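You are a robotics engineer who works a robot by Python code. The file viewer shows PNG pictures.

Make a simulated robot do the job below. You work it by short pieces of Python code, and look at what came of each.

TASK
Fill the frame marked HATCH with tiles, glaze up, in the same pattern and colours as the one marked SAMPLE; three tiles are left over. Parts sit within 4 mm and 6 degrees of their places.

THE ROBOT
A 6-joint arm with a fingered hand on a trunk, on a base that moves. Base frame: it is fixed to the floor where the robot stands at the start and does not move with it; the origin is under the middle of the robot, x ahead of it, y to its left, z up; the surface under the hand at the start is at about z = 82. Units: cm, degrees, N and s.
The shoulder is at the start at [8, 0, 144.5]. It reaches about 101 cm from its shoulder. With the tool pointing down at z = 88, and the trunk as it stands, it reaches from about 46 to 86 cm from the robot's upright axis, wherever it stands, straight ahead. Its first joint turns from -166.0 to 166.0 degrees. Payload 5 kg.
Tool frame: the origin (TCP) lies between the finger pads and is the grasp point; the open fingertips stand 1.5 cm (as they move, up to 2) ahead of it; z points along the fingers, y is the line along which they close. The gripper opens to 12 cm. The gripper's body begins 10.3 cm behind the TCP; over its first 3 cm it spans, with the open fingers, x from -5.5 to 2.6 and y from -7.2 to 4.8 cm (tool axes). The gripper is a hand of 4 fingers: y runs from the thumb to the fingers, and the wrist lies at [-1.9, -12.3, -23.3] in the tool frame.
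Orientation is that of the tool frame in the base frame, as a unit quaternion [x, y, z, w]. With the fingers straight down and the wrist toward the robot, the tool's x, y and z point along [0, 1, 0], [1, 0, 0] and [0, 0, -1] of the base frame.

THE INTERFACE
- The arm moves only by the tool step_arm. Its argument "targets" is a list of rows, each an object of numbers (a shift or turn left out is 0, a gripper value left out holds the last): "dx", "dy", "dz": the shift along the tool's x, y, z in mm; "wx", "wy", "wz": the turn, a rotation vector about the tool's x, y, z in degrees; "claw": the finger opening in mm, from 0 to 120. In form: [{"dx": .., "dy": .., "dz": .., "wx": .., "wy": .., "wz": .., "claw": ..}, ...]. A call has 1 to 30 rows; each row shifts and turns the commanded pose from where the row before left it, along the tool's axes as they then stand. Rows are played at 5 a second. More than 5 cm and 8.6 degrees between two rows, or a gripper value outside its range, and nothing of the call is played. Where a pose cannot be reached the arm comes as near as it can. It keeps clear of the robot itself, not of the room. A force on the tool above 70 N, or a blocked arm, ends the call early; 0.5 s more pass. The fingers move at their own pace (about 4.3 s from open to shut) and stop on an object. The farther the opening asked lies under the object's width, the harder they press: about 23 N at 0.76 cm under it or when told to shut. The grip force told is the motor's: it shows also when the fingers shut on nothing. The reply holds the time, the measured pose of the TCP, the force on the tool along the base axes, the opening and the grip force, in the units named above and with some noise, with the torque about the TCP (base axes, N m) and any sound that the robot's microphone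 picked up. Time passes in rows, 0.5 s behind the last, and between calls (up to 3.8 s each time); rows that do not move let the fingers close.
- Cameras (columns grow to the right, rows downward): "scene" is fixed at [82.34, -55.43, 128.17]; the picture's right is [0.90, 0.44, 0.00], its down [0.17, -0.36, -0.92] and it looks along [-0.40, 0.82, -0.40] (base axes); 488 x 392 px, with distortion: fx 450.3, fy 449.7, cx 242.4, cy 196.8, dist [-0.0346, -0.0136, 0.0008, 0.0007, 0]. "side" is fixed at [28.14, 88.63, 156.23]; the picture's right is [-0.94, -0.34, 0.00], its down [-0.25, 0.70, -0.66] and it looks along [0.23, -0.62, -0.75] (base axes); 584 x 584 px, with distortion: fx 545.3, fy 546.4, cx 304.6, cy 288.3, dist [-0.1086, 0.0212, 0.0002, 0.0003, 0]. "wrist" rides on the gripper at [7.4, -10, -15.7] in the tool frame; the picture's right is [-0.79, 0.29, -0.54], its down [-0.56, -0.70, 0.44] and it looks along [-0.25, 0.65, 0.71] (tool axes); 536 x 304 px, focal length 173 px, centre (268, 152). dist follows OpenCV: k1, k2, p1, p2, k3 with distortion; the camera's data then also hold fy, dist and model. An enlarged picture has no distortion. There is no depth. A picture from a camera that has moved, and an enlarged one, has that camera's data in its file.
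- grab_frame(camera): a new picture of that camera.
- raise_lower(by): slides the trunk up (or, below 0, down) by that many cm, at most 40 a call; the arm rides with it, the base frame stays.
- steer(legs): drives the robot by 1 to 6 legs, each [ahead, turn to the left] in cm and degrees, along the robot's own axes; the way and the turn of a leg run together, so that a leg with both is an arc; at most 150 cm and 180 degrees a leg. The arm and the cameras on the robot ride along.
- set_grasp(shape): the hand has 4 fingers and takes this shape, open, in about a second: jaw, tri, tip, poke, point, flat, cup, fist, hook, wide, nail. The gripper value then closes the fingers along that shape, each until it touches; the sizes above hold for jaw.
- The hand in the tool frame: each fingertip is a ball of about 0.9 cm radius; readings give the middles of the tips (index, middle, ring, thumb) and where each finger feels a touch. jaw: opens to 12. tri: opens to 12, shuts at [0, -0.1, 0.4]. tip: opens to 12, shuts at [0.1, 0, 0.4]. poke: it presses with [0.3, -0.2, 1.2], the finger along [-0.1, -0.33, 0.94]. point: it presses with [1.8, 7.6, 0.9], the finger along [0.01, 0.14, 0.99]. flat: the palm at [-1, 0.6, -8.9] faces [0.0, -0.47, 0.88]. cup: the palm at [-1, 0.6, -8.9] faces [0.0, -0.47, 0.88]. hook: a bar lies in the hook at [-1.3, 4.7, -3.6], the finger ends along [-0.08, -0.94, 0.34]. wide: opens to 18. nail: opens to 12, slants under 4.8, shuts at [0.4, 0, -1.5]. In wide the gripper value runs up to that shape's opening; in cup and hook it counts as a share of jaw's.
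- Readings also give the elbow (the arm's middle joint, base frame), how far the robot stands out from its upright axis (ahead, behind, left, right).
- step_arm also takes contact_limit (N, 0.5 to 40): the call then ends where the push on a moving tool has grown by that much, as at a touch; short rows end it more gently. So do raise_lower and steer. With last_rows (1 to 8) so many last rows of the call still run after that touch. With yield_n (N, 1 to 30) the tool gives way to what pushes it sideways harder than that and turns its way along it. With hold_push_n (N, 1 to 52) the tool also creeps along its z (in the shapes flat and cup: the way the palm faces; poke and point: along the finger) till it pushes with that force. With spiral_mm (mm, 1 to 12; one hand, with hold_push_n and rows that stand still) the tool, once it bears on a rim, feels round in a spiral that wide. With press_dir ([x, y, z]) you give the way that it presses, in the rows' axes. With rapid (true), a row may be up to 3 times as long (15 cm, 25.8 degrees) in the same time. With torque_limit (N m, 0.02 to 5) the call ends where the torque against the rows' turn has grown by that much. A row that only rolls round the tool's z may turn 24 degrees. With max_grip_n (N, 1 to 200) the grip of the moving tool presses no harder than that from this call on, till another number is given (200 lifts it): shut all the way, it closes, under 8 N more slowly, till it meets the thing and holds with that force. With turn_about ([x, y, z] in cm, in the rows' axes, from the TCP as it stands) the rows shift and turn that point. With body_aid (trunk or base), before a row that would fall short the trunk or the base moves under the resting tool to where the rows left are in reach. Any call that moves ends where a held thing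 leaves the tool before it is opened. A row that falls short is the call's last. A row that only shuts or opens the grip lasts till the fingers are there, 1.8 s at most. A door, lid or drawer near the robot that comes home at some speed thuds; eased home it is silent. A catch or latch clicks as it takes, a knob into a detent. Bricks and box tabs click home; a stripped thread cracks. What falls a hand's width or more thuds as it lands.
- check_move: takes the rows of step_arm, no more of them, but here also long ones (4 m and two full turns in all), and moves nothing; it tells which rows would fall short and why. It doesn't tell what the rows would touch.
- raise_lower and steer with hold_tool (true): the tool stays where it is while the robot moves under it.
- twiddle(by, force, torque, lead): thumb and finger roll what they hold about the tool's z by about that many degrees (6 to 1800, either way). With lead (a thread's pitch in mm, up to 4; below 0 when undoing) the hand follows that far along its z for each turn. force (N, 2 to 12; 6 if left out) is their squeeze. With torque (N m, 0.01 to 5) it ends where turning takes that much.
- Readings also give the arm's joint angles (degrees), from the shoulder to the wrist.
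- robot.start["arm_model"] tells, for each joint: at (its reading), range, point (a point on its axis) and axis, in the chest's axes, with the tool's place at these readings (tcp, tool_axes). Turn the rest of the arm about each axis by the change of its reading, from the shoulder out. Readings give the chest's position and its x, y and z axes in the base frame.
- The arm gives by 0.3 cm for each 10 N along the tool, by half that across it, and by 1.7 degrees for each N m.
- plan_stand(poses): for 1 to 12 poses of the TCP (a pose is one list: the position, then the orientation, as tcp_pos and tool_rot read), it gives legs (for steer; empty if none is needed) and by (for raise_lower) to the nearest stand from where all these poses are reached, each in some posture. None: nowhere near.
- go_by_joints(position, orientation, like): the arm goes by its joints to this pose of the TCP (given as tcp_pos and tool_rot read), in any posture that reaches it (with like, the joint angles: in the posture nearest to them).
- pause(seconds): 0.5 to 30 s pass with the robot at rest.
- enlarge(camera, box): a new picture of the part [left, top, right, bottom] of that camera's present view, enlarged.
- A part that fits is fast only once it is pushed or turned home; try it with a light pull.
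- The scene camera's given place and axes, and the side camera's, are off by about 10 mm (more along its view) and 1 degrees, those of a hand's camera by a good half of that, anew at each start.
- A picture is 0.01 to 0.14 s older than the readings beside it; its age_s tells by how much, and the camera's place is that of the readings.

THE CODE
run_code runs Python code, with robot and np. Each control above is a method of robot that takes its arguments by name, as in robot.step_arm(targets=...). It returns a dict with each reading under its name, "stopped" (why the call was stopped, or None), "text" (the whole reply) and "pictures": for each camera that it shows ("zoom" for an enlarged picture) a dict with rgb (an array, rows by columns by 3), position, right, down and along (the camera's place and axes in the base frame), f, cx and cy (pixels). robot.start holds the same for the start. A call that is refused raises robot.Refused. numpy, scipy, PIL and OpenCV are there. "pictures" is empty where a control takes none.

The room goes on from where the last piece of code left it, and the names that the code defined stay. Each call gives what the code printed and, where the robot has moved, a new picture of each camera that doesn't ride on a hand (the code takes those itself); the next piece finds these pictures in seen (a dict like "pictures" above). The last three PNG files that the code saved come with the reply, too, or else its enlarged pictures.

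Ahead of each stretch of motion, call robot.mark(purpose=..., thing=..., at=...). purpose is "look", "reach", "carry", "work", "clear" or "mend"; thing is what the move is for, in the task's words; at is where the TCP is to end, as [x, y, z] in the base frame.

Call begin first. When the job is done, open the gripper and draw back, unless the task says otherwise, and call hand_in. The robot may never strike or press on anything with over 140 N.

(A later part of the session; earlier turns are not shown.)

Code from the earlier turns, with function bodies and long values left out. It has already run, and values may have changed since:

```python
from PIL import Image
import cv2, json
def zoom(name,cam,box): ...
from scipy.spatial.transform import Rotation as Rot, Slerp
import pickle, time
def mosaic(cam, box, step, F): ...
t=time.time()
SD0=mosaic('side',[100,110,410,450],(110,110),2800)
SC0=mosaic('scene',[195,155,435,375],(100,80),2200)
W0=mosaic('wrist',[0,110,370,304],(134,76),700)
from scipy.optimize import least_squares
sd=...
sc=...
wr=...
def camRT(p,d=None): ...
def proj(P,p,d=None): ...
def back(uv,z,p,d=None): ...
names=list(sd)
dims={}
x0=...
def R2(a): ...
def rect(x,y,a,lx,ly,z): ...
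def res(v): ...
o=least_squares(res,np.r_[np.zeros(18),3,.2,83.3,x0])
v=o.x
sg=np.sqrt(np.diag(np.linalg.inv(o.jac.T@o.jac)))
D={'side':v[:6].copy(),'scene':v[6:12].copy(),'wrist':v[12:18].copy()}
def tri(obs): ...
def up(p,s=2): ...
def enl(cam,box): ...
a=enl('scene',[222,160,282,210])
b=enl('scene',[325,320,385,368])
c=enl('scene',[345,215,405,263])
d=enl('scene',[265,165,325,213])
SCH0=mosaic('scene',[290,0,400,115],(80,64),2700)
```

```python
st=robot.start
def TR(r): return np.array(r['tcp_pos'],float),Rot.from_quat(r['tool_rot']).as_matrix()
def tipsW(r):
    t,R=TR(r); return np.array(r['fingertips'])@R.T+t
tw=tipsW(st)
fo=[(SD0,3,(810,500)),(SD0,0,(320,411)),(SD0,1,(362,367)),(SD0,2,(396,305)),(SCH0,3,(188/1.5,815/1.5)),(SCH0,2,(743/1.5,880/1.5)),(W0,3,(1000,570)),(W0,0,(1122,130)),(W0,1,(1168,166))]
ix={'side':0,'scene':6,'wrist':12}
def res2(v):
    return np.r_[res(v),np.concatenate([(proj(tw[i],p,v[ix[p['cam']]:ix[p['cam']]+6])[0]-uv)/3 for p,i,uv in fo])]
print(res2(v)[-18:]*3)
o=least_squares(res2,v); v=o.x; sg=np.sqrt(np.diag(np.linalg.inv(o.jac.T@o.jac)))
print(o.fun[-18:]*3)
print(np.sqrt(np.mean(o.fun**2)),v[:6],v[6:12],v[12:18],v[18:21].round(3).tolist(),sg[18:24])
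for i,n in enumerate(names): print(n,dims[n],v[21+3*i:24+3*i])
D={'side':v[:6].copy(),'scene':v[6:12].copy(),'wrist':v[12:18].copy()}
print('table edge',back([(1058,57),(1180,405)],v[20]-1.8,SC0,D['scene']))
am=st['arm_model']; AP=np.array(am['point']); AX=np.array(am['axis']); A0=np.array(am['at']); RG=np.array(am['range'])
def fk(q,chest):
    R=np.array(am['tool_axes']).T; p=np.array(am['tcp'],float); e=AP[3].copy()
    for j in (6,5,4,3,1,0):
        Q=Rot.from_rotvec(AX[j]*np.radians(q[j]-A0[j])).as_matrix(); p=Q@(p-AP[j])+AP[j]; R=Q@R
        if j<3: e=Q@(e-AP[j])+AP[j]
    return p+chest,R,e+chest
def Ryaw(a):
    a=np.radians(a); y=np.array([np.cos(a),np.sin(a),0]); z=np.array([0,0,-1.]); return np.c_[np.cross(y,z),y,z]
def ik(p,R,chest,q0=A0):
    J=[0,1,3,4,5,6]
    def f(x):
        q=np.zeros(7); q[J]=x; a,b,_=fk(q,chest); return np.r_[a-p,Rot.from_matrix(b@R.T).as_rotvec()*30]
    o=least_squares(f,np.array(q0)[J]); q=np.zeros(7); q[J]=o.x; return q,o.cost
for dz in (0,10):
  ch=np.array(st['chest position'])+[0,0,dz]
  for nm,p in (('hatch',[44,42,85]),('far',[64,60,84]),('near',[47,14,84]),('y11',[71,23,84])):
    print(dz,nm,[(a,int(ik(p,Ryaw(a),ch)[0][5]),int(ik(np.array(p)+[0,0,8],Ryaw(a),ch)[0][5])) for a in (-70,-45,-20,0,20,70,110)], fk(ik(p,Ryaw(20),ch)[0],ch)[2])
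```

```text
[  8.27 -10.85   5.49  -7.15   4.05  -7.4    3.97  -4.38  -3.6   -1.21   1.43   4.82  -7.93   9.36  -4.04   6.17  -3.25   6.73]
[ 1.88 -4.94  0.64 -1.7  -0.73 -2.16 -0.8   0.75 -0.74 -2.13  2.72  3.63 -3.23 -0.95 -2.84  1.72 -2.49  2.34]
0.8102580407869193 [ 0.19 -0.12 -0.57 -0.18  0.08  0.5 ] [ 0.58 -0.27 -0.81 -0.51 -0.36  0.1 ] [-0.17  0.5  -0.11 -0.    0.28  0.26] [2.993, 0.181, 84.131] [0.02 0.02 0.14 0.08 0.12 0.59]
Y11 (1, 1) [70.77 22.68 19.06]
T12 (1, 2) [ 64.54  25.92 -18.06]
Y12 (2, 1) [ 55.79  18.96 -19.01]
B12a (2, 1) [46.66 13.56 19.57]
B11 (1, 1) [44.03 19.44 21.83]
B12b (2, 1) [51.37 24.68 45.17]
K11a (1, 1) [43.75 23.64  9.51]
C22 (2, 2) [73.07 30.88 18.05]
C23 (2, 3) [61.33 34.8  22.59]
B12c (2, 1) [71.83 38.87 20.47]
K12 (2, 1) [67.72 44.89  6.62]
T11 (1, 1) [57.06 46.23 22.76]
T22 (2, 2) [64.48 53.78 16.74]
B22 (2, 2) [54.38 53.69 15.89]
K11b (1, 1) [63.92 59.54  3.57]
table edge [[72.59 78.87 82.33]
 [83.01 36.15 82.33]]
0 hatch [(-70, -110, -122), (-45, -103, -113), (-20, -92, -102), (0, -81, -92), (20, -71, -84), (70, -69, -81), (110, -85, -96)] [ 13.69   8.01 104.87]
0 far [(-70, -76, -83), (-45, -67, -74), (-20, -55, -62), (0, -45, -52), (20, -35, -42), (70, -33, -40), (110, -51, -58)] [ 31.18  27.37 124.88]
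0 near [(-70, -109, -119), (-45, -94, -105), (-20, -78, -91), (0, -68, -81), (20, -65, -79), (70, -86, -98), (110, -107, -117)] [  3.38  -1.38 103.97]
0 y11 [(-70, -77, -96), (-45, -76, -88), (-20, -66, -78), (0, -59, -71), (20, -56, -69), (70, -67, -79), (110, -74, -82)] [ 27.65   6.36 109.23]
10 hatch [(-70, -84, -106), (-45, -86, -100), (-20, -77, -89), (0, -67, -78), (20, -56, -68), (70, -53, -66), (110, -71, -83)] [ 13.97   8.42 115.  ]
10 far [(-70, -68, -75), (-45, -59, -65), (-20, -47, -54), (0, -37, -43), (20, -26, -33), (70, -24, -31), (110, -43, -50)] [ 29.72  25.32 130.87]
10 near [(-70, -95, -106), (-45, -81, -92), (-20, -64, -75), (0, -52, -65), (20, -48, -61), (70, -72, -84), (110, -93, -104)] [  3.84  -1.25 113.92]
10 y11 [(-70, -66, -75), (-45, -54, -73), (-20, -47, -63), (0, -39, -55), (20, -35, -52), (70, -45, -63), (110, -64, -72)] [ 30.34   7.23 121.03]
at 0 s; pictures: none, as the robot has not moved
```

```python
T={n:v[21+3*i:24+3*i].copy() for i,n in enumerate(names)}; ZT=v[20]
def row(p0,R0,p1,R1,claw=None):
    d=R0.T@(np.array(p1)-p0)*10; w=Rot.from_matrix(R0.T@R1).as_rotvec(degrees=True)
    r=dict(zip(('dx','dy','dz','wx','wy','wz'),map(float,[*d,*w])))
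    if claw is not None: r['claw']=float(claw)
    return r
p0,R0=TR(st)
cs=[tri(o_)[0] for o_ in ([(SD0,(868,1013)),(SC0,(546,260)),(W0,(849,583))],[(SD0,(1388,1010)),(SC0,(175,244))],[(SD0,(1448,1605)),(SC0,(228,81))],[(SD0,(833,1608)),(SC0,(540,91)),(W0,(260,574))])]
print(np.array(cs))
ev=(cs[0]-cs[1]+cs[3]-cs[2])/2; eu=(cs[0]-cs[3]+cs[1]-cs[2])/2
print(np.linalg.norm(ev),np.linalg.norm(eu),np.degrees(np.arctan2(ev[1],ev[0])),np.degrees(np.arctan2(eu[1],eu[0]))+90)
FA=19.7; FC=np.mean(cs,0)[:2]+R2(FA)@[0.75,0]
def cell(u,vv): return FC+R2(FA)@[(vv-2.5)*3,-(u-3.5)*3]
plan=[('B22',15.9,4,1),('T12',-18,6,.5),('K11a',9.5,5.5,1.5),('B12c',20.5,6.5,2),('Y12',-19,6.5,4),('C23',112.6,5,3.5),('C23',-67.4,5,3.5),('Y11',19,3.5,2.5),('B12a',19.6,3.5,4),('K12',6.6,.5,3),('T22',16.7,2,3),('K11b',3.6,2.5,4.5),('B12b',-44.8,1,4.5)]
poses=[]
for n,a,u,vv in plan:
    for lab,p,aa in (('pick',[*T[n][:2],84.6],a),('place',[*cell(u,vv),85.6],FA)):
        r=robot.check_move(targets=[row(p0,R0,np.array(p)+[0,0,6],Ryaw(aa)),{'dz':60}])
        print(n,lab,np.array(p),r['text'][:230]); poses.append([*map(float,p),*map(float,Rot.from_matrix(Ryaw(aa)).as_quat())])
print(robot.plan_stand(poses=[poses[i] for i in (1,3,4,10,14,16,19,22,24,6)])['text'])
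```

```text
[[55.06 34.28 84.24]
 [38.56 28.37 84.23]
 [31.11 49.16 84.18]
 [47.58 55.14 84.32]]
17.52278799824409 22.119405326198965 19.824391132828765 19.740258985224372
B22 pick [54.38 53.69 84.6 ] every row is in reach
fingertips at the last pose, as now bent (base frame): [[60.8, 56.3, 84.2], [61.5, 54.2, 84.1], [62.1, 52.1, 84.6], [47.8, 51.7, 84.4]]
B22 place [40.05 39.06 85.6 ] every row is in reach
fingertips at the last pose, as now bent (base frame): [[46.3, 42.0, 85.2], [47.1, 40.0, 85.1], [47.9, 37.9, 85.6], [33.6, 36.7, 85.4]]
T12 pick [64.54 25.92 84.6 ] every row is in reach
fingertips at the last pose, as now bent (base frame): [[71.3, 24.5, 84.2], [70.8, 22.4, 84.1], [70.1, 20.3, 84.6], [58.1, 28.0, 84.4]]
T12 place [40.66 32.91 85.6 ] every row is in reach
fingertips at the last pose, as now bent (base frame): [[46.9, 35.9, 85.2], [47.7, 33.9, 85.1], [48.5, 31.8, 85.6], [34.3, 30.5, 85.4]]
K11a pick [43.75 23.64 84.6 ] every row is in reach
fingertips at the last pose, as now bent (base frame): [[50.4, 25.5, 84.2], [50.9, 23.3, 84.1], [51.2, 21.2, 84.6], [37.0, 22.4, 84.4]]
K11a place [42.98 35.33 85.6 ] every row is in reach
fingertips at the last pose, as now bent (base frame): [[49.2, 38.3, 85.2], [50.0, 36.3, 85.1], [50.8, 34.2, 85.6], [36.6, 32.9, 85.4]]
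B12c pick [71.83 38.87 84.6 ] every row is in reach
fingertips at the last pose, as now bent (base frame): [[78.0, 41.9, 84.2], [78.9, 39.9, 84.1], [79.6, 37.9, 84.6], [65.5, 36.4, 84.4]]
B12c place [45.4  33.01 85.6 ] every row is in reach
fingertips at the last pose, as now bent (base frame): [[51.6, 36.0, 85.2], [52.5, 34.0, 85.1], [53.2, 31.9, 85.6], [39.0, 30.6, 85.4]]
Y12 pick [55.79 18.96 84.6 ] every row is in reach
fingertips at the last pose, as now bent (base frame): [[62.6, 17.4, 84.2], [62.0, 15.3, 84.1], [61.2, 13.2, 84.6], [49.4, 21.1, 84.4]]
Y12 place [51.05 35.03 85.6 ] every row is in reach
fingertips at the last pose, as now bent (base frame): [[57.3, 38.0, 85.2], [58.1, 36.0, 85.1], [58.9, 33.9, 85.6], [44.6, 32.6, 85.4]]
C23 pick [61.33 34.8  84.6 ] every row is in reach
fingertips at the last pose, as now bent (base frame): [[58.1, 40.7, 84.2], [60.1, 41.6, 84.1], [62.1, 42.5, 84.6], [64.1, 28.4, 84.4]]
C23 place [48.12 38.77 85.6 ] every row is in reach
fingertips at the last pose, as now bent (base frame): [[54.3, 41.7, 85.2], [55.2, 39.7, 85.1], [55.9, 37.6, 85.6], [41.7, 36.4, 85.4]]
C23 pick [61.33 34.8  84.6 ] every row is in reach
fingertips at the last pose, as now bent (base frame): [[64.8, 28.8, 84.2], [62.8, 27.8, 84.1], [60.8, 27.0, 84.6], [58.8, 41.1, 84.4]]
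C23 place [48.12 38.77 85.6 ] every row is in reach
fingertips at the last pose, as now bent (base frame): [[54.3, 41.7, 85.2], [55.2, 39.7, 85.1], [55.9, 37.6, 85.6], [41.7, 36.4, 85.4]]
Y11 pick [70.77 22.68 84.6 ] every row is in reach
fingertips at the last pose, as now bent (base frame): [[77.0, 25.6, 84.2], [77.8, 23.5, 84.1], [78.6, 21.5, 84.6], [64.3, 20.4, 84.4]]
Y11 place [43.78 41.99 85.6 ] every row is in reach
fingertips at the last pose, as now bent (base frame): [[50.0, 45.0, 85.2], [50.8, 42.9, 85.1], [51.6, 40.9, 85.6], [37.4, 39.6, 85.4]]
B12a pick [46.66 13.56 84.6 ] every row is in reach
fingertips at the last pose, as now bent (base frame): [[52.9, 16.5, 84.2], [53.7, 14.5, 84.1], [54.5, 12.4, 84.6], [40.3, 11.2, 84.4]]
B12a place [48.02 43.51 85.6 ] every row is in reach
fingertips at the last pose, as now bent (base frame): [[54.2, 46.5, 85.2], [55.1, 44.5, 85.1], [55.8, 42.4, 85.6], [41.6, 41.1, 85.4]]
K12 pick [67.72 44.89 84.6 ] every row is in reach
fingertips at the last pose, as now bent (base frame): [[74.5, 46.4, 84.2], [74.8, 44.2, 84.1], [75.1, 42.0, 84.6], [61.0, 44.0, 84.4]]
K12 place [42.16 50.97 85.6 ] every row is in reach
fingertips at the last pose, as now bent (base frame): [[48.4, 53.9, 85.2], [49.2, 51.9, 85.1], [50.0, 49.8, 85.6], [35.8, 48.6, 85.4]]
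T22 pick [64.48 53.78 84.6 ] would fall short: row 2 (row 2: the arm is stretched; short by 1.0 cm and 0.0 degrees; the last pose is in reach with the trunk moved by -15.0 cm; with body_aid the robot looks for a place from which the rows are in reach)
fingert
T22 place [43.68 46.73 85.6 ] every row is in reach
fingertips at the last pose, as now bent (base frame): [[49.9, 49.7, 85.2], [50.7, 47.7, 85.1], [51.5, 45.6, 85.6], [37.3, 44.3, 85.4]]
K11b pick [63.92 59.54 84.6 ] would fall short: row 1, 2 (row 1: the arm is stretched; short by 3.3 cm and 0.0 degrees; the last pose is in reach with the trunk moved by -15.0 cm; with body_aid the robot looks for a place from which the rows are in reach)
fing
K11b place [48.42 46.84 85.6 ] every row is in reach
fingertips at the last pose, as now bent (base frame): [[54.6, 49.8, 85.2], [55.5, 47.8, 85.1], [56.2, 45.7, 85.6], [42.0, 44.4, 85.4]]
B12b pick [51.37 24.68 84.6 ] every row is in reach
fingertips at the last pose, as now bent (base frame): [[56.9, 20.4, 84.2], [55.4, 18.8, 84.1], [53.8, 17.2, 84.6], [46.6, 29.5, 84.4]]
B12b place [46.9  51.07 85.6 ] every row is in reach
fingertips at the last pose, as now bent (base frame): [[53.1, 54.0, 85.2], [54.0, 52.0, 85.1], [54.7, 49.9, 85.6], [40.5, 48.7, 85.4]]
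legs: [[0.0, -90.0], [-15.0, 0.0], [0.0, 90.0]]
by: -10.0
at 0 s; pictures: scene, side
```

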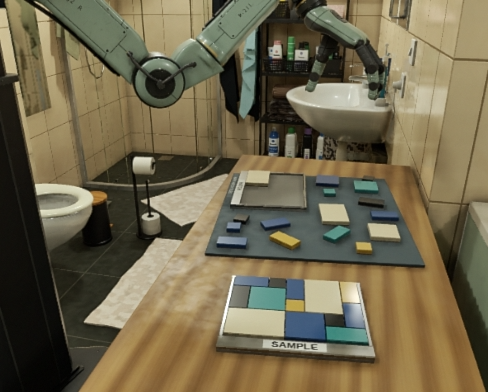

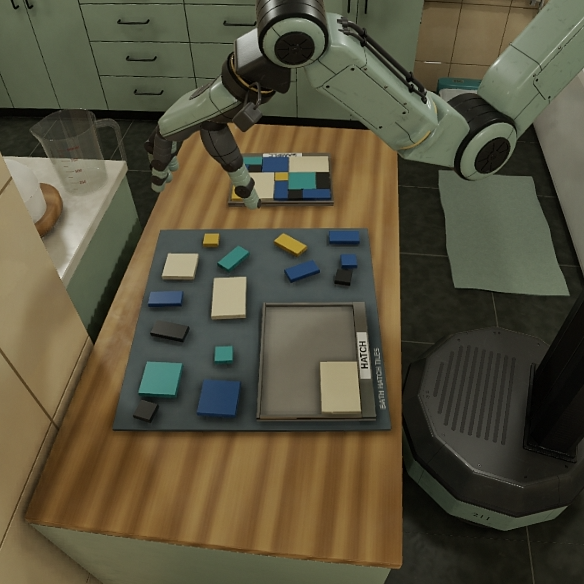

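```python
for dz in (-5,-8,-11):
    ch=np.array(st['chest position'])+[0,0,dz]; print('trunk',dz)
    for n,a,u,vv in plan:
        s=n
        for p,aa in (([*T[n][:2],84.6],a),([*cell(u,vv),85.6],FA)):
            q,c=ik(np.array(p),Ryaw(aa),ch); q2,c2=ik(np.array(p)+[0,0,4.5],Ryaw(aa),ch)
            s+=f"  | {q.round().astype(int)} c{c:.2f} j6up {q2[5]:.0f} el {fk(q,ch)[2].round()}"
        print(s)
```

```text
trunk -5
B22  | [-54  33   0  64 -24 -68  42] c0.00 j6up -75 el [ 23.  21. 108.]  | [-58   4   0 109 -22 -83  35] c0.00 j6up -90 el [12.  5. 99.]
T12  | [-32  21   0  83 -28 -80  49] c0.00 j6up -86 el [ 24.  10. 103.]  | [-51  -3   0 117 -19 -82  29] c0.00 j6up -89 el [ 9.  1. 99.]
K11a  | [-40  -8   0 120 -18 -79  28] c0.00 j6up -87 el [ 7. -1. 99.]  | [-51   2   0 111 -18 -81  29] c0.00 j6up -88 el [11.  4. 99.]
B12c  | [-32  38   0  55  -8 -57  13] c0.00 j6up -64 el [ 32.  15. 110.]  | [-46   2   0 112 -16 -80  24] c0.00 j6up -87 el [12.  4. 99.]
Y12  | [-31   6   0 105 -27 -85  46] c0.00 j6up -92 el [15.  4. 99.]  | [-42   9   0 103 -14 -77  21] c0.00 j6up -84 el [ 16.   7. 100.]
C23  | [-22  43   0  46  37 -89 -91] c0.00 j6up -96 el [ 36.  11. 112.]  | [-48  10   0 101 -17 -78  27] c0.00 j6up -85 el [ 15.   8. 100.]
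C23  | [ -44   45    0   43  -35 -101  109] c0.00 j6up -107 el [ 31.  22. 113.]  | [-48  10   0 101 -17 -78  27] c0.00 j6up -85 el [ 15.   8. 100.]
Y11  | [-18  24   0  78   1 -66  -1] c0.00 j6up -73 el [ 27.   6. 104.]  | [-56  10   0 102 -21 -81  34] c0.00 j6up -87 el [ 14.   9. 100.]
B12a  | [-15 -12   0 123   3 -75  -4] c0.00 j6up -83 el [ 4. -1. 99.]  | [-52  15   0  95 -19 -78  31] c0.00 j6up -84 el [ 17.  11. 101.]
K12  | [-41  40   0  51 -23 -62  40] c0.00 j6up -69 el [ 30.  19. 111.]  | [-63  19   0  88 -25 -80  42] c0.00 j6up -86 el [ 16.  15. 102.]
T22  | [-47  48   0  36 -22 -53  39] c0.00 j6up -62 el [ 30.  24. 115.]  | [-59  15   0  94 -23 -80  37] c0.00 j6up -86 el [ 16.  12. 101.]
K11b  | [-52  60   0  12 -36 -49  67] c3.89 j6up -53 el [ 31.  29. 123.]  | [-54  19   0  89 -21 -77  34] c0.00 j6up -83 el [ 18.  14. 102.]
B12b  | [ -44   13    0   96  -38 -104   78] c0.00 j6up -110 el [ 17.   9. 101.]  | [-58  23   0  83 -23 -76  38] c0.00 j6up -83 el [ 18.  16. 104.]
trunk -8
B22  | [-54  34   0  68 -23 -73  39] c0.00 j6up -79 el [ 23.  21. 105.]  | [-58   5   0 113 -22 -87  33] c0.00 j6up -95 el [12.  6. 96.]
T12  | [-32  22   0  87 -28 -84  47] c0.00 j6up -90 el [ 24.  10. 100.]  | [-51  -1   0 120 -18 -87  27] c0.00 j6up -94 el [10.  2. 96.]
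K11a  | [-40  -7   0 124 -18 -85  27] c0.00 j6up -93 el [ 7. -1. 96.]  | [-51   3   0 115 -18 -86  27] c0.00 j6up -93 el [12.  5. 96.]
B12c  | [-32  38   0  60  -8 -62  13] c0.00 j6up -69 el [ 32.  15. 107.]  | [-46   3   0 115 -15 -85  23] c0.00 j6up -92 el [12.  4. 96.]
Y12  | [-31   7   0 108 -27 -90  44] c0.00 j6up -96 el [16.  5. 97.]  | [-42  10   0 106 -13 -82  20] c0.00 j6up -89 el [16.  7. 97.]
C23  | [-22  42   0  52  37 -94 -88] c0.00 j6up -100 el [ 36.  11. 109.]  | [-48  11   0 105 -17 -83  26] c0.00 j6up -90 el [16.  9. 97.]
C23  | [ -44   44    0   49  -35 -105  106] c0.00 j6up -111 el [ 30.  22. 110.]  | [-48  11   0 105 -17 -83  26] c0.00 j6up -90 el [16.  9. 97.]
Y11  | [-18  25   0  82   1 -71  -1] c0.00 j6up -77 el [ 28.   6. 101.]  | [-56  11   0 105 -21 -85  32] c0.00 j6up -92 el [15.  9. 97.]
B12a  | [-15 -10   0 127   3 -80  -4] c0.00 j6up -89 el [ 5. -1. 96.]  | [-52  16   0  98 -19 -82  30] c0.00 j6up -89 el [17. 12. 98.]
K12  | [-41  40   0  57 -22 -66  38] c0.00 j6up -73 el [ 30.  19. 108.]  | [-63  20   0  92 -24 -84  40] c0.00 j6up -90 el [ 16.  16. 100.]
T22  | [-47  46   0  44 -21 -59  36] c0.00 j6up -67 el [ 30.  23. 111.]  | [-59  16   0  98 -22 -84  35] c0.00 j6up -91 el [16. 13. 99.]
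K11b  | [-52  62   0  12 -35 -51  65] c1.58 j6up -56 el [ 31.  30. 121.]  | [-54  20   0  92 -20 -81  32] c0.00 j6up -87 el [ 18.  14. 100.]
B12b  | [ -44   14    0  100  -39 -108   74] c0.00 j6up -113 el [18.  9. 98.]  | [-58  24   0  87 -22 -80  36] c0.00 j6up -87 el [ 19.  17. 101.]
trunk -11
B22  | [-54  34   0  72 -23 -77  38] c0.00 j6up -83 el [ 23.  21. 102.]  | [-58   7   0 116 -22 -92  31] c0.00 j6up -99 el [13.  7. 94.]
T12  | [-32  23   0  91 -28 -88  45] c0.00 j6up -94 el [25. 10. 98.]  | [-51   1   0 124 -18 -92  26] c0.00 j6up -99 el [11.  3. 93.]
K11a  | [-40  -5   0 128 -18 -90  25] c0.00 j6up -98 el [ 8.  0. 93.]  | [-51   5   0 118 -18 -91  26] c0.00 j6up -98 el [13.  6. 93.]
B12c  | [-32  38   0  65  -7 -67  12] c0.00 j6up -73 el [ 32.  15. 104.]  | [-46   5   0 119 -15 -89  21] c0.00 j6up -97 el [13.  5. 93.]
Y12  | [-31   9   0 112 -27 -94  41] c0.00 j6up -101 el [17.  5. 94.]  | [-42  12   0 109 -13 -87  19] c0.00 j6up -94 el [17.  8. 95.]
C23  | [-22  42   0  57  37 -98 -85] c0.00 j6up -103 el [ 36.  11. 106.]  | [-48  13   0 108 -17 -88  24] c0.00 j6up -95 el [17.  9. 95.]
C23  | [ -44   44    0   54  -36 -109  103] c0.00 j6up -115 el [ 30.  22. 107.]  | [-48  13   0 108 -17 -88  24] c0.00 j6up -95 el [17.  9. 95.]
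Y11  | [-18  26   0  86   1 -75  -1] c0.00 j6up -82 el [28.  7. 99.]  | [-56  13   0 109 -21 -90  30] c0.00 j6up -96 el [15. 10. 95.]
B12a  | [-15  -8   0 131   3 -86  -4] c0.00 j6up -95 el [ 6. -1. 93.]  | [-52  17   0 102 -19 -87  28] c0.00 j6up -93 el [18. 12. 96.]
K12  | [-41  40   0  62 -21 -71  36] c0.00 j6up -77 el [ 30.  19. 105.]  | [-63  21   0  95 -24 -88  38] c0.00 j6up -94 el [17. 16. 97.]
T22  | [-47  46   0  50 -20 -64  34] c0.00 j6up -71 el [ 30.  23. 108.]  | [-59  18   0 101 -22 -89  34] c0.00 j6up -95 el [16. 14. 96.]
K11b  | [-52  65   0  12 -34 -54  63] c0.38 j6up -63 el [ 32.  30. 120.]  | [-54  21   0  96 -20 -85  31] c0.00 j6up -92 el [19. 15. 97.]
B12b  | [ -44   15    0  103  -40 -111   71] c0.00 j6up -117 el [18. 10. 95.]  | [-58  25   0  90 -22 -85  35] c0.00 j6up -91 el [19. 17. 98.]
at 0 s; pictures: none, as the robot has not moved
```

```python
plan=[('B22',15.9,4,1),('T12',-18,6,.5),('K11a',9.5,5.5,1.5),('B12b',45.2,6.5,2),('Y12',-19,6.5,4),('C23',112.6,5,3.5),('Y11',19,3.5,2.5),('B12a',19.6,3.5,4),('K12',6.6,.5,3),('T22',16.7,2,3),('K11b',3.6,2.5,4.5),('B12c',110.5,1,4.5)]
for dz in (-15,-16.5):
    ch=np.array(st['chest position'])+[0,0,dz]; print('trunk',dz)
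    for n,a,u,vv in plan:
        s=n
        for p,aa in (([*T[n][:2],84.6],a),([*cell(u,vv),86.4],FA)):
            q,c=ik(np.array(p),Ryaw(aa),ch); q2,c2=ik(np.array(p)+[0,0,4.5],Ryaw(aa),ch)
            s+=f"  | {q.round().astype(int)} c{c:.2f} j6up {q2[5]:.0f} el {fk(q,ch)[2].round()}"
        print(s)
print('near edge',back([(1585,1700),(1562,300)],82.3,SD0,D['side']))
```

```text
trunk -15
B22  | [-54  36   0  76 -22 -82  35] c0.00 j6up -88 el [24. 22. 99.]  | [ -58   10    0  121  -22 -100   28] c0.00 j6up -107 el [14.  9. 90.]
T12  | [-32  25   0  95 -28 -94  42] c0.00 j6up -99 el [26. 11. 94.]  | [ -51    5    0  129  -19 -100   23] c0.00 j6up -108 el [13.  6. 89.]
K11a  | [-40  -2   0 132 -18 -97  23] c0.00 j6up -106 el [10.  2. 89.]  | [-51   9   0 123 -18 -99  23] c0.00 j6up -106 el [14.  8. 90.]
B12b  | [-22   8   0 120  14 -93 -18] c0.00 j6up -101 el [17.  4. 90.]  | [-46   9   0 123 -15 -97  19] c0.00 j6up -105 el [15.  7. 90.]
Y12  | [ -31   11    0  116  -28 -100   38] c0.00 j6up -107 el [18.  6. 90.]  | [-42  15   0 114 -13 -94  17] c0.00 j6up -101 el [19. 10. 91.]
C23  | [ -22   43    0   62   38 -103  -81] c0.00 j6up -107 el [ 37.  12. 103.]  | [-48  16   0 113 -17 -95  22] c0.00 j6up -102 el [18. 11. 91.]
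Y11  | [-18  28   0  90   1 -81  -1] c0.00 j6up -87 el [29.  7. 95.]  | [-56  16   0 113 -21 -97  27] c0.00 j6up -103 el [16. 12. 91.]
B12a  | [-15  -5   0 136   3 -94  -3] c0.00 j6up -103 el [ 8.  0. 89.]  | [-52  20   0 106 -19 -94  26] c0.00 j6up -100 el [19. 14. 93.]
K12  | [-41  41   0  66 -21 -76  34] c0.00 j6up -82 el [ 30.  19. 101.]  | [-63  24   0 100 -24 -95  35] c0.00 j6up -100 el [17. 18. 94.]
T22  | [-47  46   0  56 -19 -70  32] c0.00 j6up -76 el [ 30.  24. 104.]  | [-59  21   0 106 -22 -95  31] c0.00 j6up -102 el [17. 15. 93.]
K11b  | [-52  64   0  20 -31 -62  58] c0.00 j6up -71 el [ 31.  30. 115.]  | [-54  24   0 100 -20 -92  28] c0.00 j6up -98 el [20. 16. 94.]
B12c  | [-22  68   0  12  37 -78 -95] c3.05 j6up -82 el [ 44.  15. 118.]  | [-58  27   0  94 -22 -91  32] c0.00 j6up -97 el [20. 19. 95.]
trunk -16.5
B22  | [-54  36   0  78 -22 -84  35] c0.00 j6up -90 el [24. 22. 98.]  | [ -58   12    0  122  -22 -102   27] c0.00 j6up -109 el [15. 10. 89.]
T12  | [-32  26   0  96 -28 -96  41] c0.00 j6up -101 el [26. 11. 93.]  | [ -51    6    0  130  -19 -102   22] c0.00 j6up -110 el [13.  6. 88.]
K11a  | [ -40    0    0  134  -18 -100   22] c0.00 j6up -108 el [11.  2. 87.]  | [ -51   10    0  124  -18 -101   22] c0.00 j6up -108 el [15.  8. 89.]
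B12b  | [-22  10   0 121  14 -96 -17] c0.00 j6up -103 el [18.  4. 89.]  | [ -46   10    0  125  -16 -100   19] c0.00 j6up -108 el [16.  8. 89.]
Y12  | [ -31   13    0  117  -28 -102   37] c0.00 j6up -109 el [19.  6. 89.]  | [-42  16   0 115 -13 -96  17] c0.00 j6up -103 el [19. 10. 90.]
C23  | [ -22   44    0   64   38 -104  -80] c0.00 j6up -109 el [ 37.  12. 101.]  | [-48  17   0 114 -17 -97  21] c0.00 j6up -104 el [19. 12. 90.]
Y11  | [-18  29   0  91   1 -83  -1] c0.00 j6up -89 el [30.  7. 94.]  | [-56  17   0 114 -21 -99  27] c0.00 j6up -106 el [17. 13. 90.]
B12a  | [-15  -3   0 137   3 -97  -3] c0.00 j6up -106 el [ 9.  0. 87.]  | [-52  21   0 107 -19 -96  25] c0.00 j6up -102 el [19. 15. 92.]
K12  | [-41  42   0  68 -20 -78  33] c0.00 j6up -84 el [ 31.  20. 100.]  | [-63  25   0 101 -24 -96  34] c0.00 j6up -102 el [18. 18. 93.]
T22  | [-47  47   0  58 -19 -72  31] c0.00 j6up -78 el [ 30.  24. 103.]  | [-59  22   0 107 -23 -97  30] c0.00 j6up -104 el [18. 16. 92.]
K11b  | [-52  62   0  27 -30 -66  56] c0.00 j6up -73 el [ 31.  30. 112.]  | [-54  25   0 101 -20 -94  27] c0.00 j6up -100 el [20. 17. 93.]
B12c  | [-22  69   0  12  37 -80 -94] c2.33 j6up -83 el [ 45.  15. 117.]  | [-58  28   0  96 -22 -93  31] c0.00 j6up -99 el [20. 19. 94.]
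near edge [[ 26.74  49.74  82.3 ]
 [ 42.41 -15.34  82.3 ]]
at 0 s; pictures: none, as the robot has not moved
```

```python
LOG=[]
def show(r,lab=''):
    t,R=TR(r); LOG.append((lab,{k:x for k,x in r.items() if k!='pictures'}))
    print(lab,'t',r['clock'],'tcp',t,'yaw %.2f'%np.degrees(np.arctan2(R[1,1],R[0,1])),'tilt',np.degrees(R[:2,2]),'w',r['width'],'gf',r['gripper_force'],'F',r['wrist_force'],'chest',r['chest position'],'stop',r['stopped'])
    print('   tips',r['fingertips'],{k:x for k,x in r.items() if k not in st})
robot.mark(purpose='reach',thing='large blue square tile',at=[54.4,53.7,84.6])
r=robot.set_grasp(shape='tip'); show(r,'tip')
r=robot.raise_lower(by=-12); show(r,'trunk'); r1=r
p0,R0=TR(r)
plan=[('B22',15.9,4,1),('T12',-18,6,.5),('K11a',9.5,5.5,1.5),('B12c',20.5,6.5,2),('Y12',-19,6.5,4),('C23',112.6,5,3.5),('Y11',19,3.5,2.5),('B12a',19.6,3.5,4),('K12',6.6,.5,3),('T22',16.7,2,3),('K11b',3.6,2.5,4.5),('B12b',-44.8,1,4.5)]
for n,a,u,vv in plan:
    for lab,p,aa in (('pick',[*T[n][:2],84.6],a),('place',[*cell(u,vv),85.6],FA)):
        c=robot.check_move(targets=[row(p0,R0,np.array(p)+[0,0,4.5],Ryaw(aa)),{'dz':45}])
        print(n,lab,c['text'].split('\n')[0][:200])
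W1=mosaic('wrist',[0,60,370,304],(134,76),700)
SD1=mosaic('side',[130,140,300,310],(110,110),2800); SC1=mosaic('scene',[290,70,400,170],(80,64),2700)
for n,p in (('a',W1),('b',SD1),('c',SC1)): Image.fromarray(p['rgb']).save(n+'.png')
```

```text
tip t 0.9 tcp [ 60.05  38.62 110.77] yaw 0.00 tilt [0. 0.] w 11.63 gf 0.0 F [0.6, 0.0, 0.1] chest [0.1, -0.02, 144.56] stop None
   tips [[-0.06, 6.28, 0.42], [-1.25, -0.41, -5.0], [-3.27, -0.84, -6.26], [-0.01, -6.98, 0.26]] {}
trunk t 2.9 tcp [60.15 38.61 98.77] yaw 0.00 tilt [0. 0.] w 11.63 gf 0.1 F [0.1, -0.1, 0.1] chest [-0.02, -0.06, 132.59] stop None
   tips [[-0.06, 6.28, 0.42], [-1.23, -0.32, -5.57], [-3.37, -0.8, -6.52], [-0.01, -6.98, 0.26]] {}
B22 pick every row is in reach
B22 place every row is in reach
T12 pick every row is in reach
T12 place every row is in reach
K11a pick every row is in reach
K11a place every row is in reach
B12c pick every row is in reach
B12c place every row is in reach
Y12 pick every row is in reach
Y12 place every row is in reach
C23 pick every row is in reach
C23 place every row is in reach
Y11 pick every row is in reach
Y11 place every row is in reach
B12a pick every row is in reach
B12a place every row is in reach
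K12 pick every row is in reach
K12 place every row is in reach
T22 pick every row is in reach
T22 place every row is in reach
K11b pick would fall short: row 2 (row 2: the arm is stretched; short by 1.6 cm and 0.0 degrees; the last pose is in reach with the trunk moved by -5.0 cm; with body_aid the robot looks for a place from which t
K11b place every row is in reach
B12b pick would fall short: row 1 (row 1: joint 5 at its end (1 is at the shoulder); short by 2.8 cm and 7.0 degrees; another posture of the arm reaches the last pose; with body_aid the robot looks for a place 
B12b place every row is in reach
at 3 s; pictures: scene, side, a.png, b.png, c.png
```

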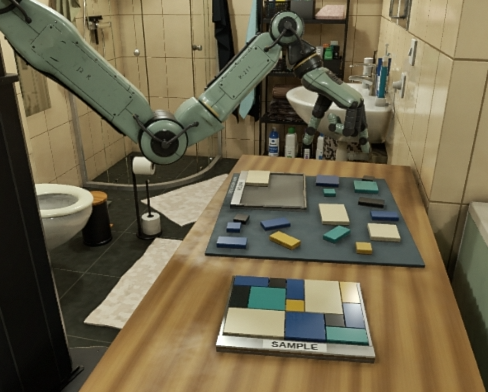

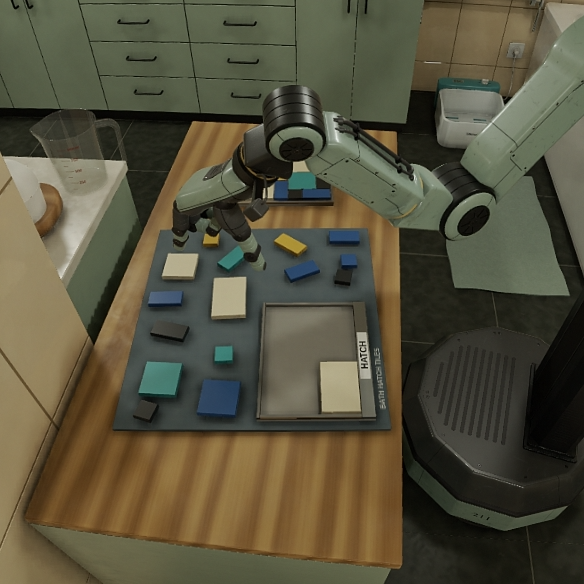

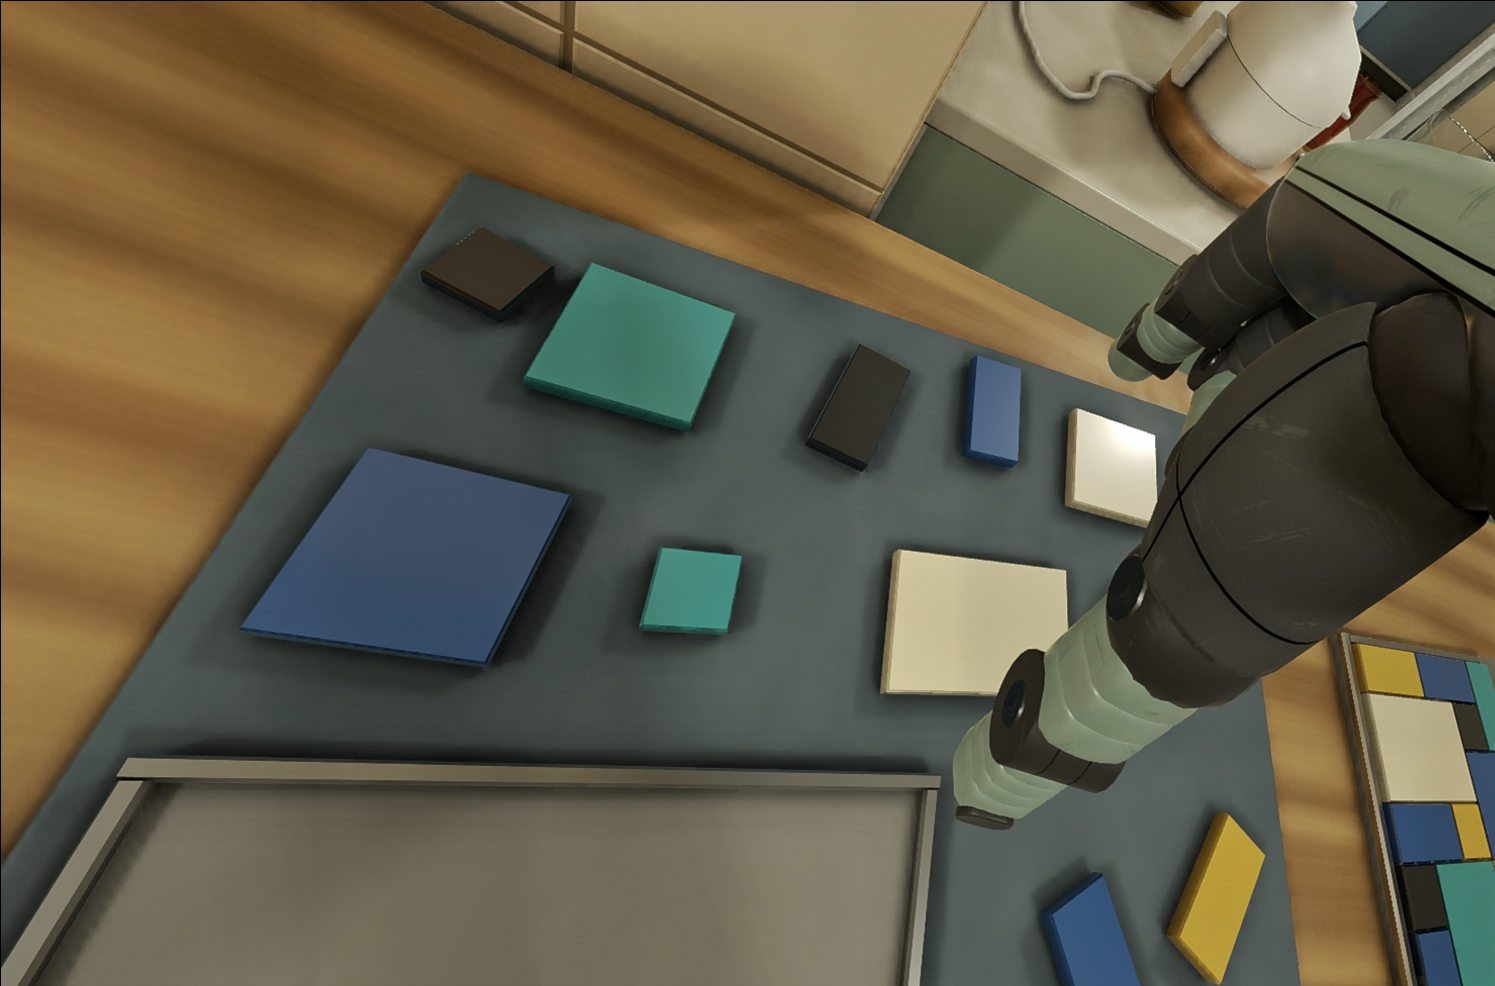

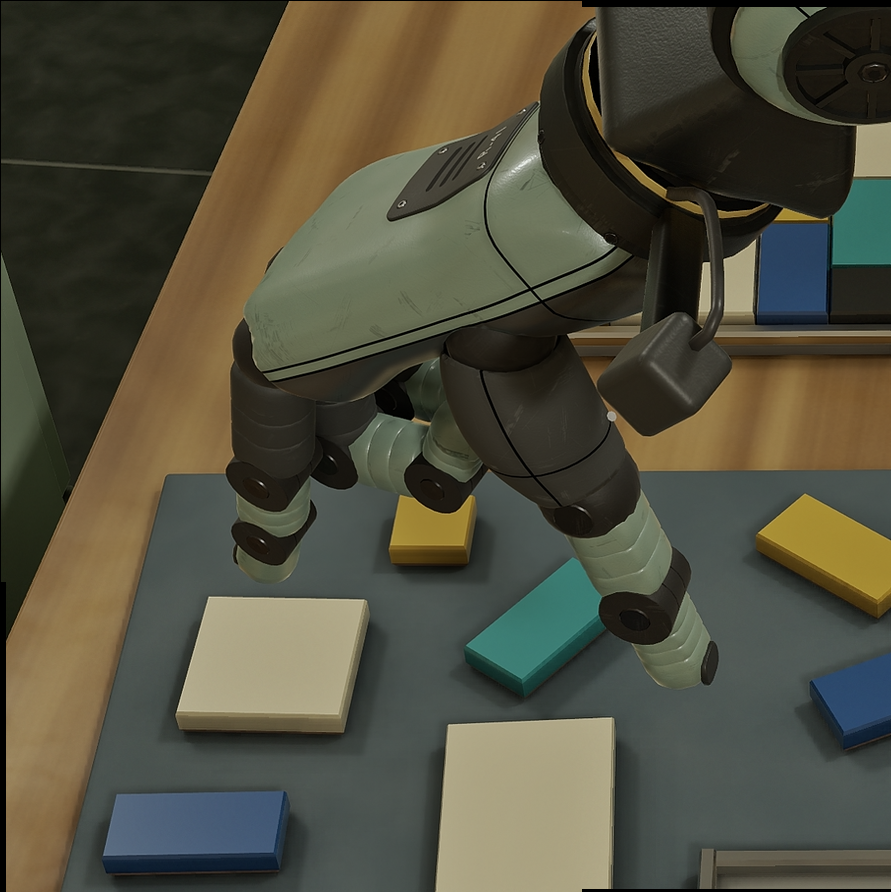

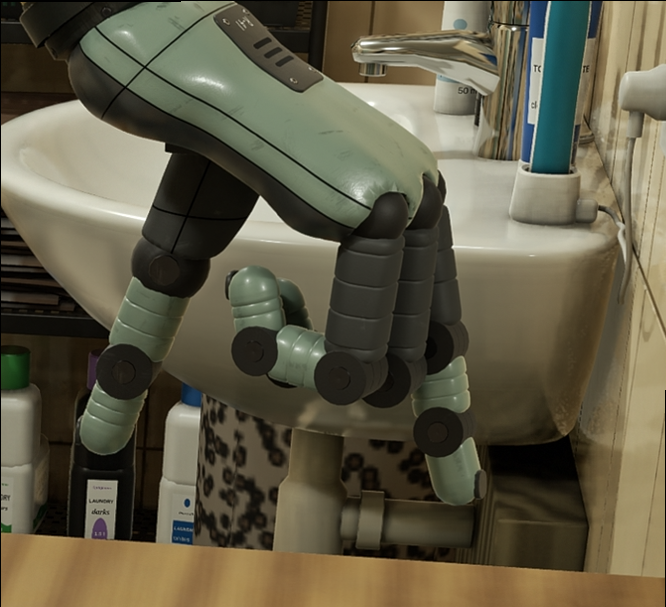

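```python
S=dict(p=TR(r1)[0],R=TR(r1)[1],claw=120.0,r=r1)
def bez(pts,n=400):
    pts=np.array(pts,float); t=np.linspace(0,1,n)[:,None,None]; P=np.broadcast_to(pts,(n,)+pts.shape)
    while P.shape[1]>1: P=P[:,:-1]*(1-t)+P[:,1:]*t
    return P[:,0]
def mkrows(pts,R1,claw=None,vmax=3.6,wmax=7.8,nmin=2,rot=(0,1),cl=(0,1)):
    C=bez([S['p']]+list(pts)); s=np.r_[0,np.cumsum(np.linalg.norm(np.diff(C,axis=0),axis=1))]+np.arange(len(C))*1e-9
    w=Rot.from_matrix(S['R'].T@R1).as_rotvec()
    def ease(t,a=0.3):
        t=np.clip(t,0,1); k=1/(1-a)
        return np.where(t<a,k*t*t/(2*a),np.where(t>1-a,1-k*(1-t)**2/(2*a),k*(t-a/2)))
    for n in range(nmin,31):
        t=np.arange(n+1)/n; e=ease(t)
        P=np.c_[[np.interp(e*s[-1],s,C[:,k]) for k in range(3)]].T
        er=ease((t-rot[0])/(rot[1]-rot[0]),0.2)
        if np.linalg.norm(np.diff(P,axis=0),axis=1).max()<=vmax and np.diff(er).max()*np.degrees(np.linalg.norm(w))<=wmax: break
    Rs=[S['R']@Rot.from_rotvec(w*x).as_matrix() for x in er]
    rows=[row(P[i],Rs[i],P[i+1],Rs[i+1],None if claw is None or t[i+1]<=cl[0] else claw) for i in range(n)]
    return rows,P
def go(pts,R1=None,claw=None,lab='',tail=0,kw={},**k):
    if R1 is None: R1=S['R']
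    rows,P=mkrows(pts,R1,claw,**k); rows+=[{'dx':0.0}]*tail
    r=robot.step_arm(targets=rows,**kw)
    if r['stopped']: S['p'],S['R']=TR(r)
    else: S['p'],S['R']=np.array(pts[-1],float),R1
    if claw is not None: S['claw']=claw
    S['r']=r; show(r,lab); print('   rows',len(rows),'err',TR(r)[0]-np.array(pts[-1]))
    return r
g=np.array([*T['B22'][:2],86.6])
r2=go([g+[0,0,5],g],Ryaw(15.9),claw=74,lab='over B22'); print(r2['text'])
W2=mosaic('wrist',[130,90,400,304],(134,76),700)
SD2=mosaic('side',[160,320,280,430],(110,110),2800); SC2=mosaic('scene',[290,140,370,204],(80,64),2700)
for n,p in (('a',W2),('b',SD2),('c',SC2)): Image.fromarray(up(p,1.0 if n=='a' else 2)).save(n+'.png')
```

```text
over B22 t 5.2 tcp [54.34 53.68 86.61] yaw 16.01 tilt [-0.14 -0.18] w 7.5 gf 0.1 F [0.0, 0.6, 0.5] chest [0.02, -0.05, 132.58] stop None
   tips [[0.0, 4.55, 0.49], [-1.21, -0.37, -5.54], [-3.29, -0.79, -6.57], [0.0, -4.77, 0.35]] {"joints allow a turn about the tool's z of": [60.0, -110.0]}
   rows 9 err [-0.04 -0.01  0.01]
clock: 5.2
tcp_pos: [54.34, 53.68, 86.61]
tool_rot: [0.602, 0.799, -0.002, 0.0]
wrist_force: [0.0, 0.6, 0.5]
ft_torque: [0.02, 0.04, -0.02]
width: 7.5
gripper_force: 0.1
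shape: tip
fingertips: [[0.0, 4.55, 0.49], [-1.21, -0.37, -5.54], [-3.29, -0.79, -6.57], [0.0, -4.77, 0.35]]
joint angles: [-54.0, 35.4, 0.0, 75.3, -22.0, -80.9, 35.7]
elbow: [23.9, 21.71, 101.49]
joints allow a turn about the tool's z of: [60.0, -110.0]
trunk travel left (down, up): [-60.4, 23.6]
robot x, y, heading: [0.37, 0.3, 0.1]
stands out: [61.0, 29.6, 59.3, 33.8]
chest position: [0.02, -0.05, 132.58]
chest axes: [[1.0, 0.0, -0.0001], [0.0, 1.0, -0.0001], [0.0001, 0.0001, 1.0]]
at 5 s; pictures: scene, side, a.png, b.png, c.png
```

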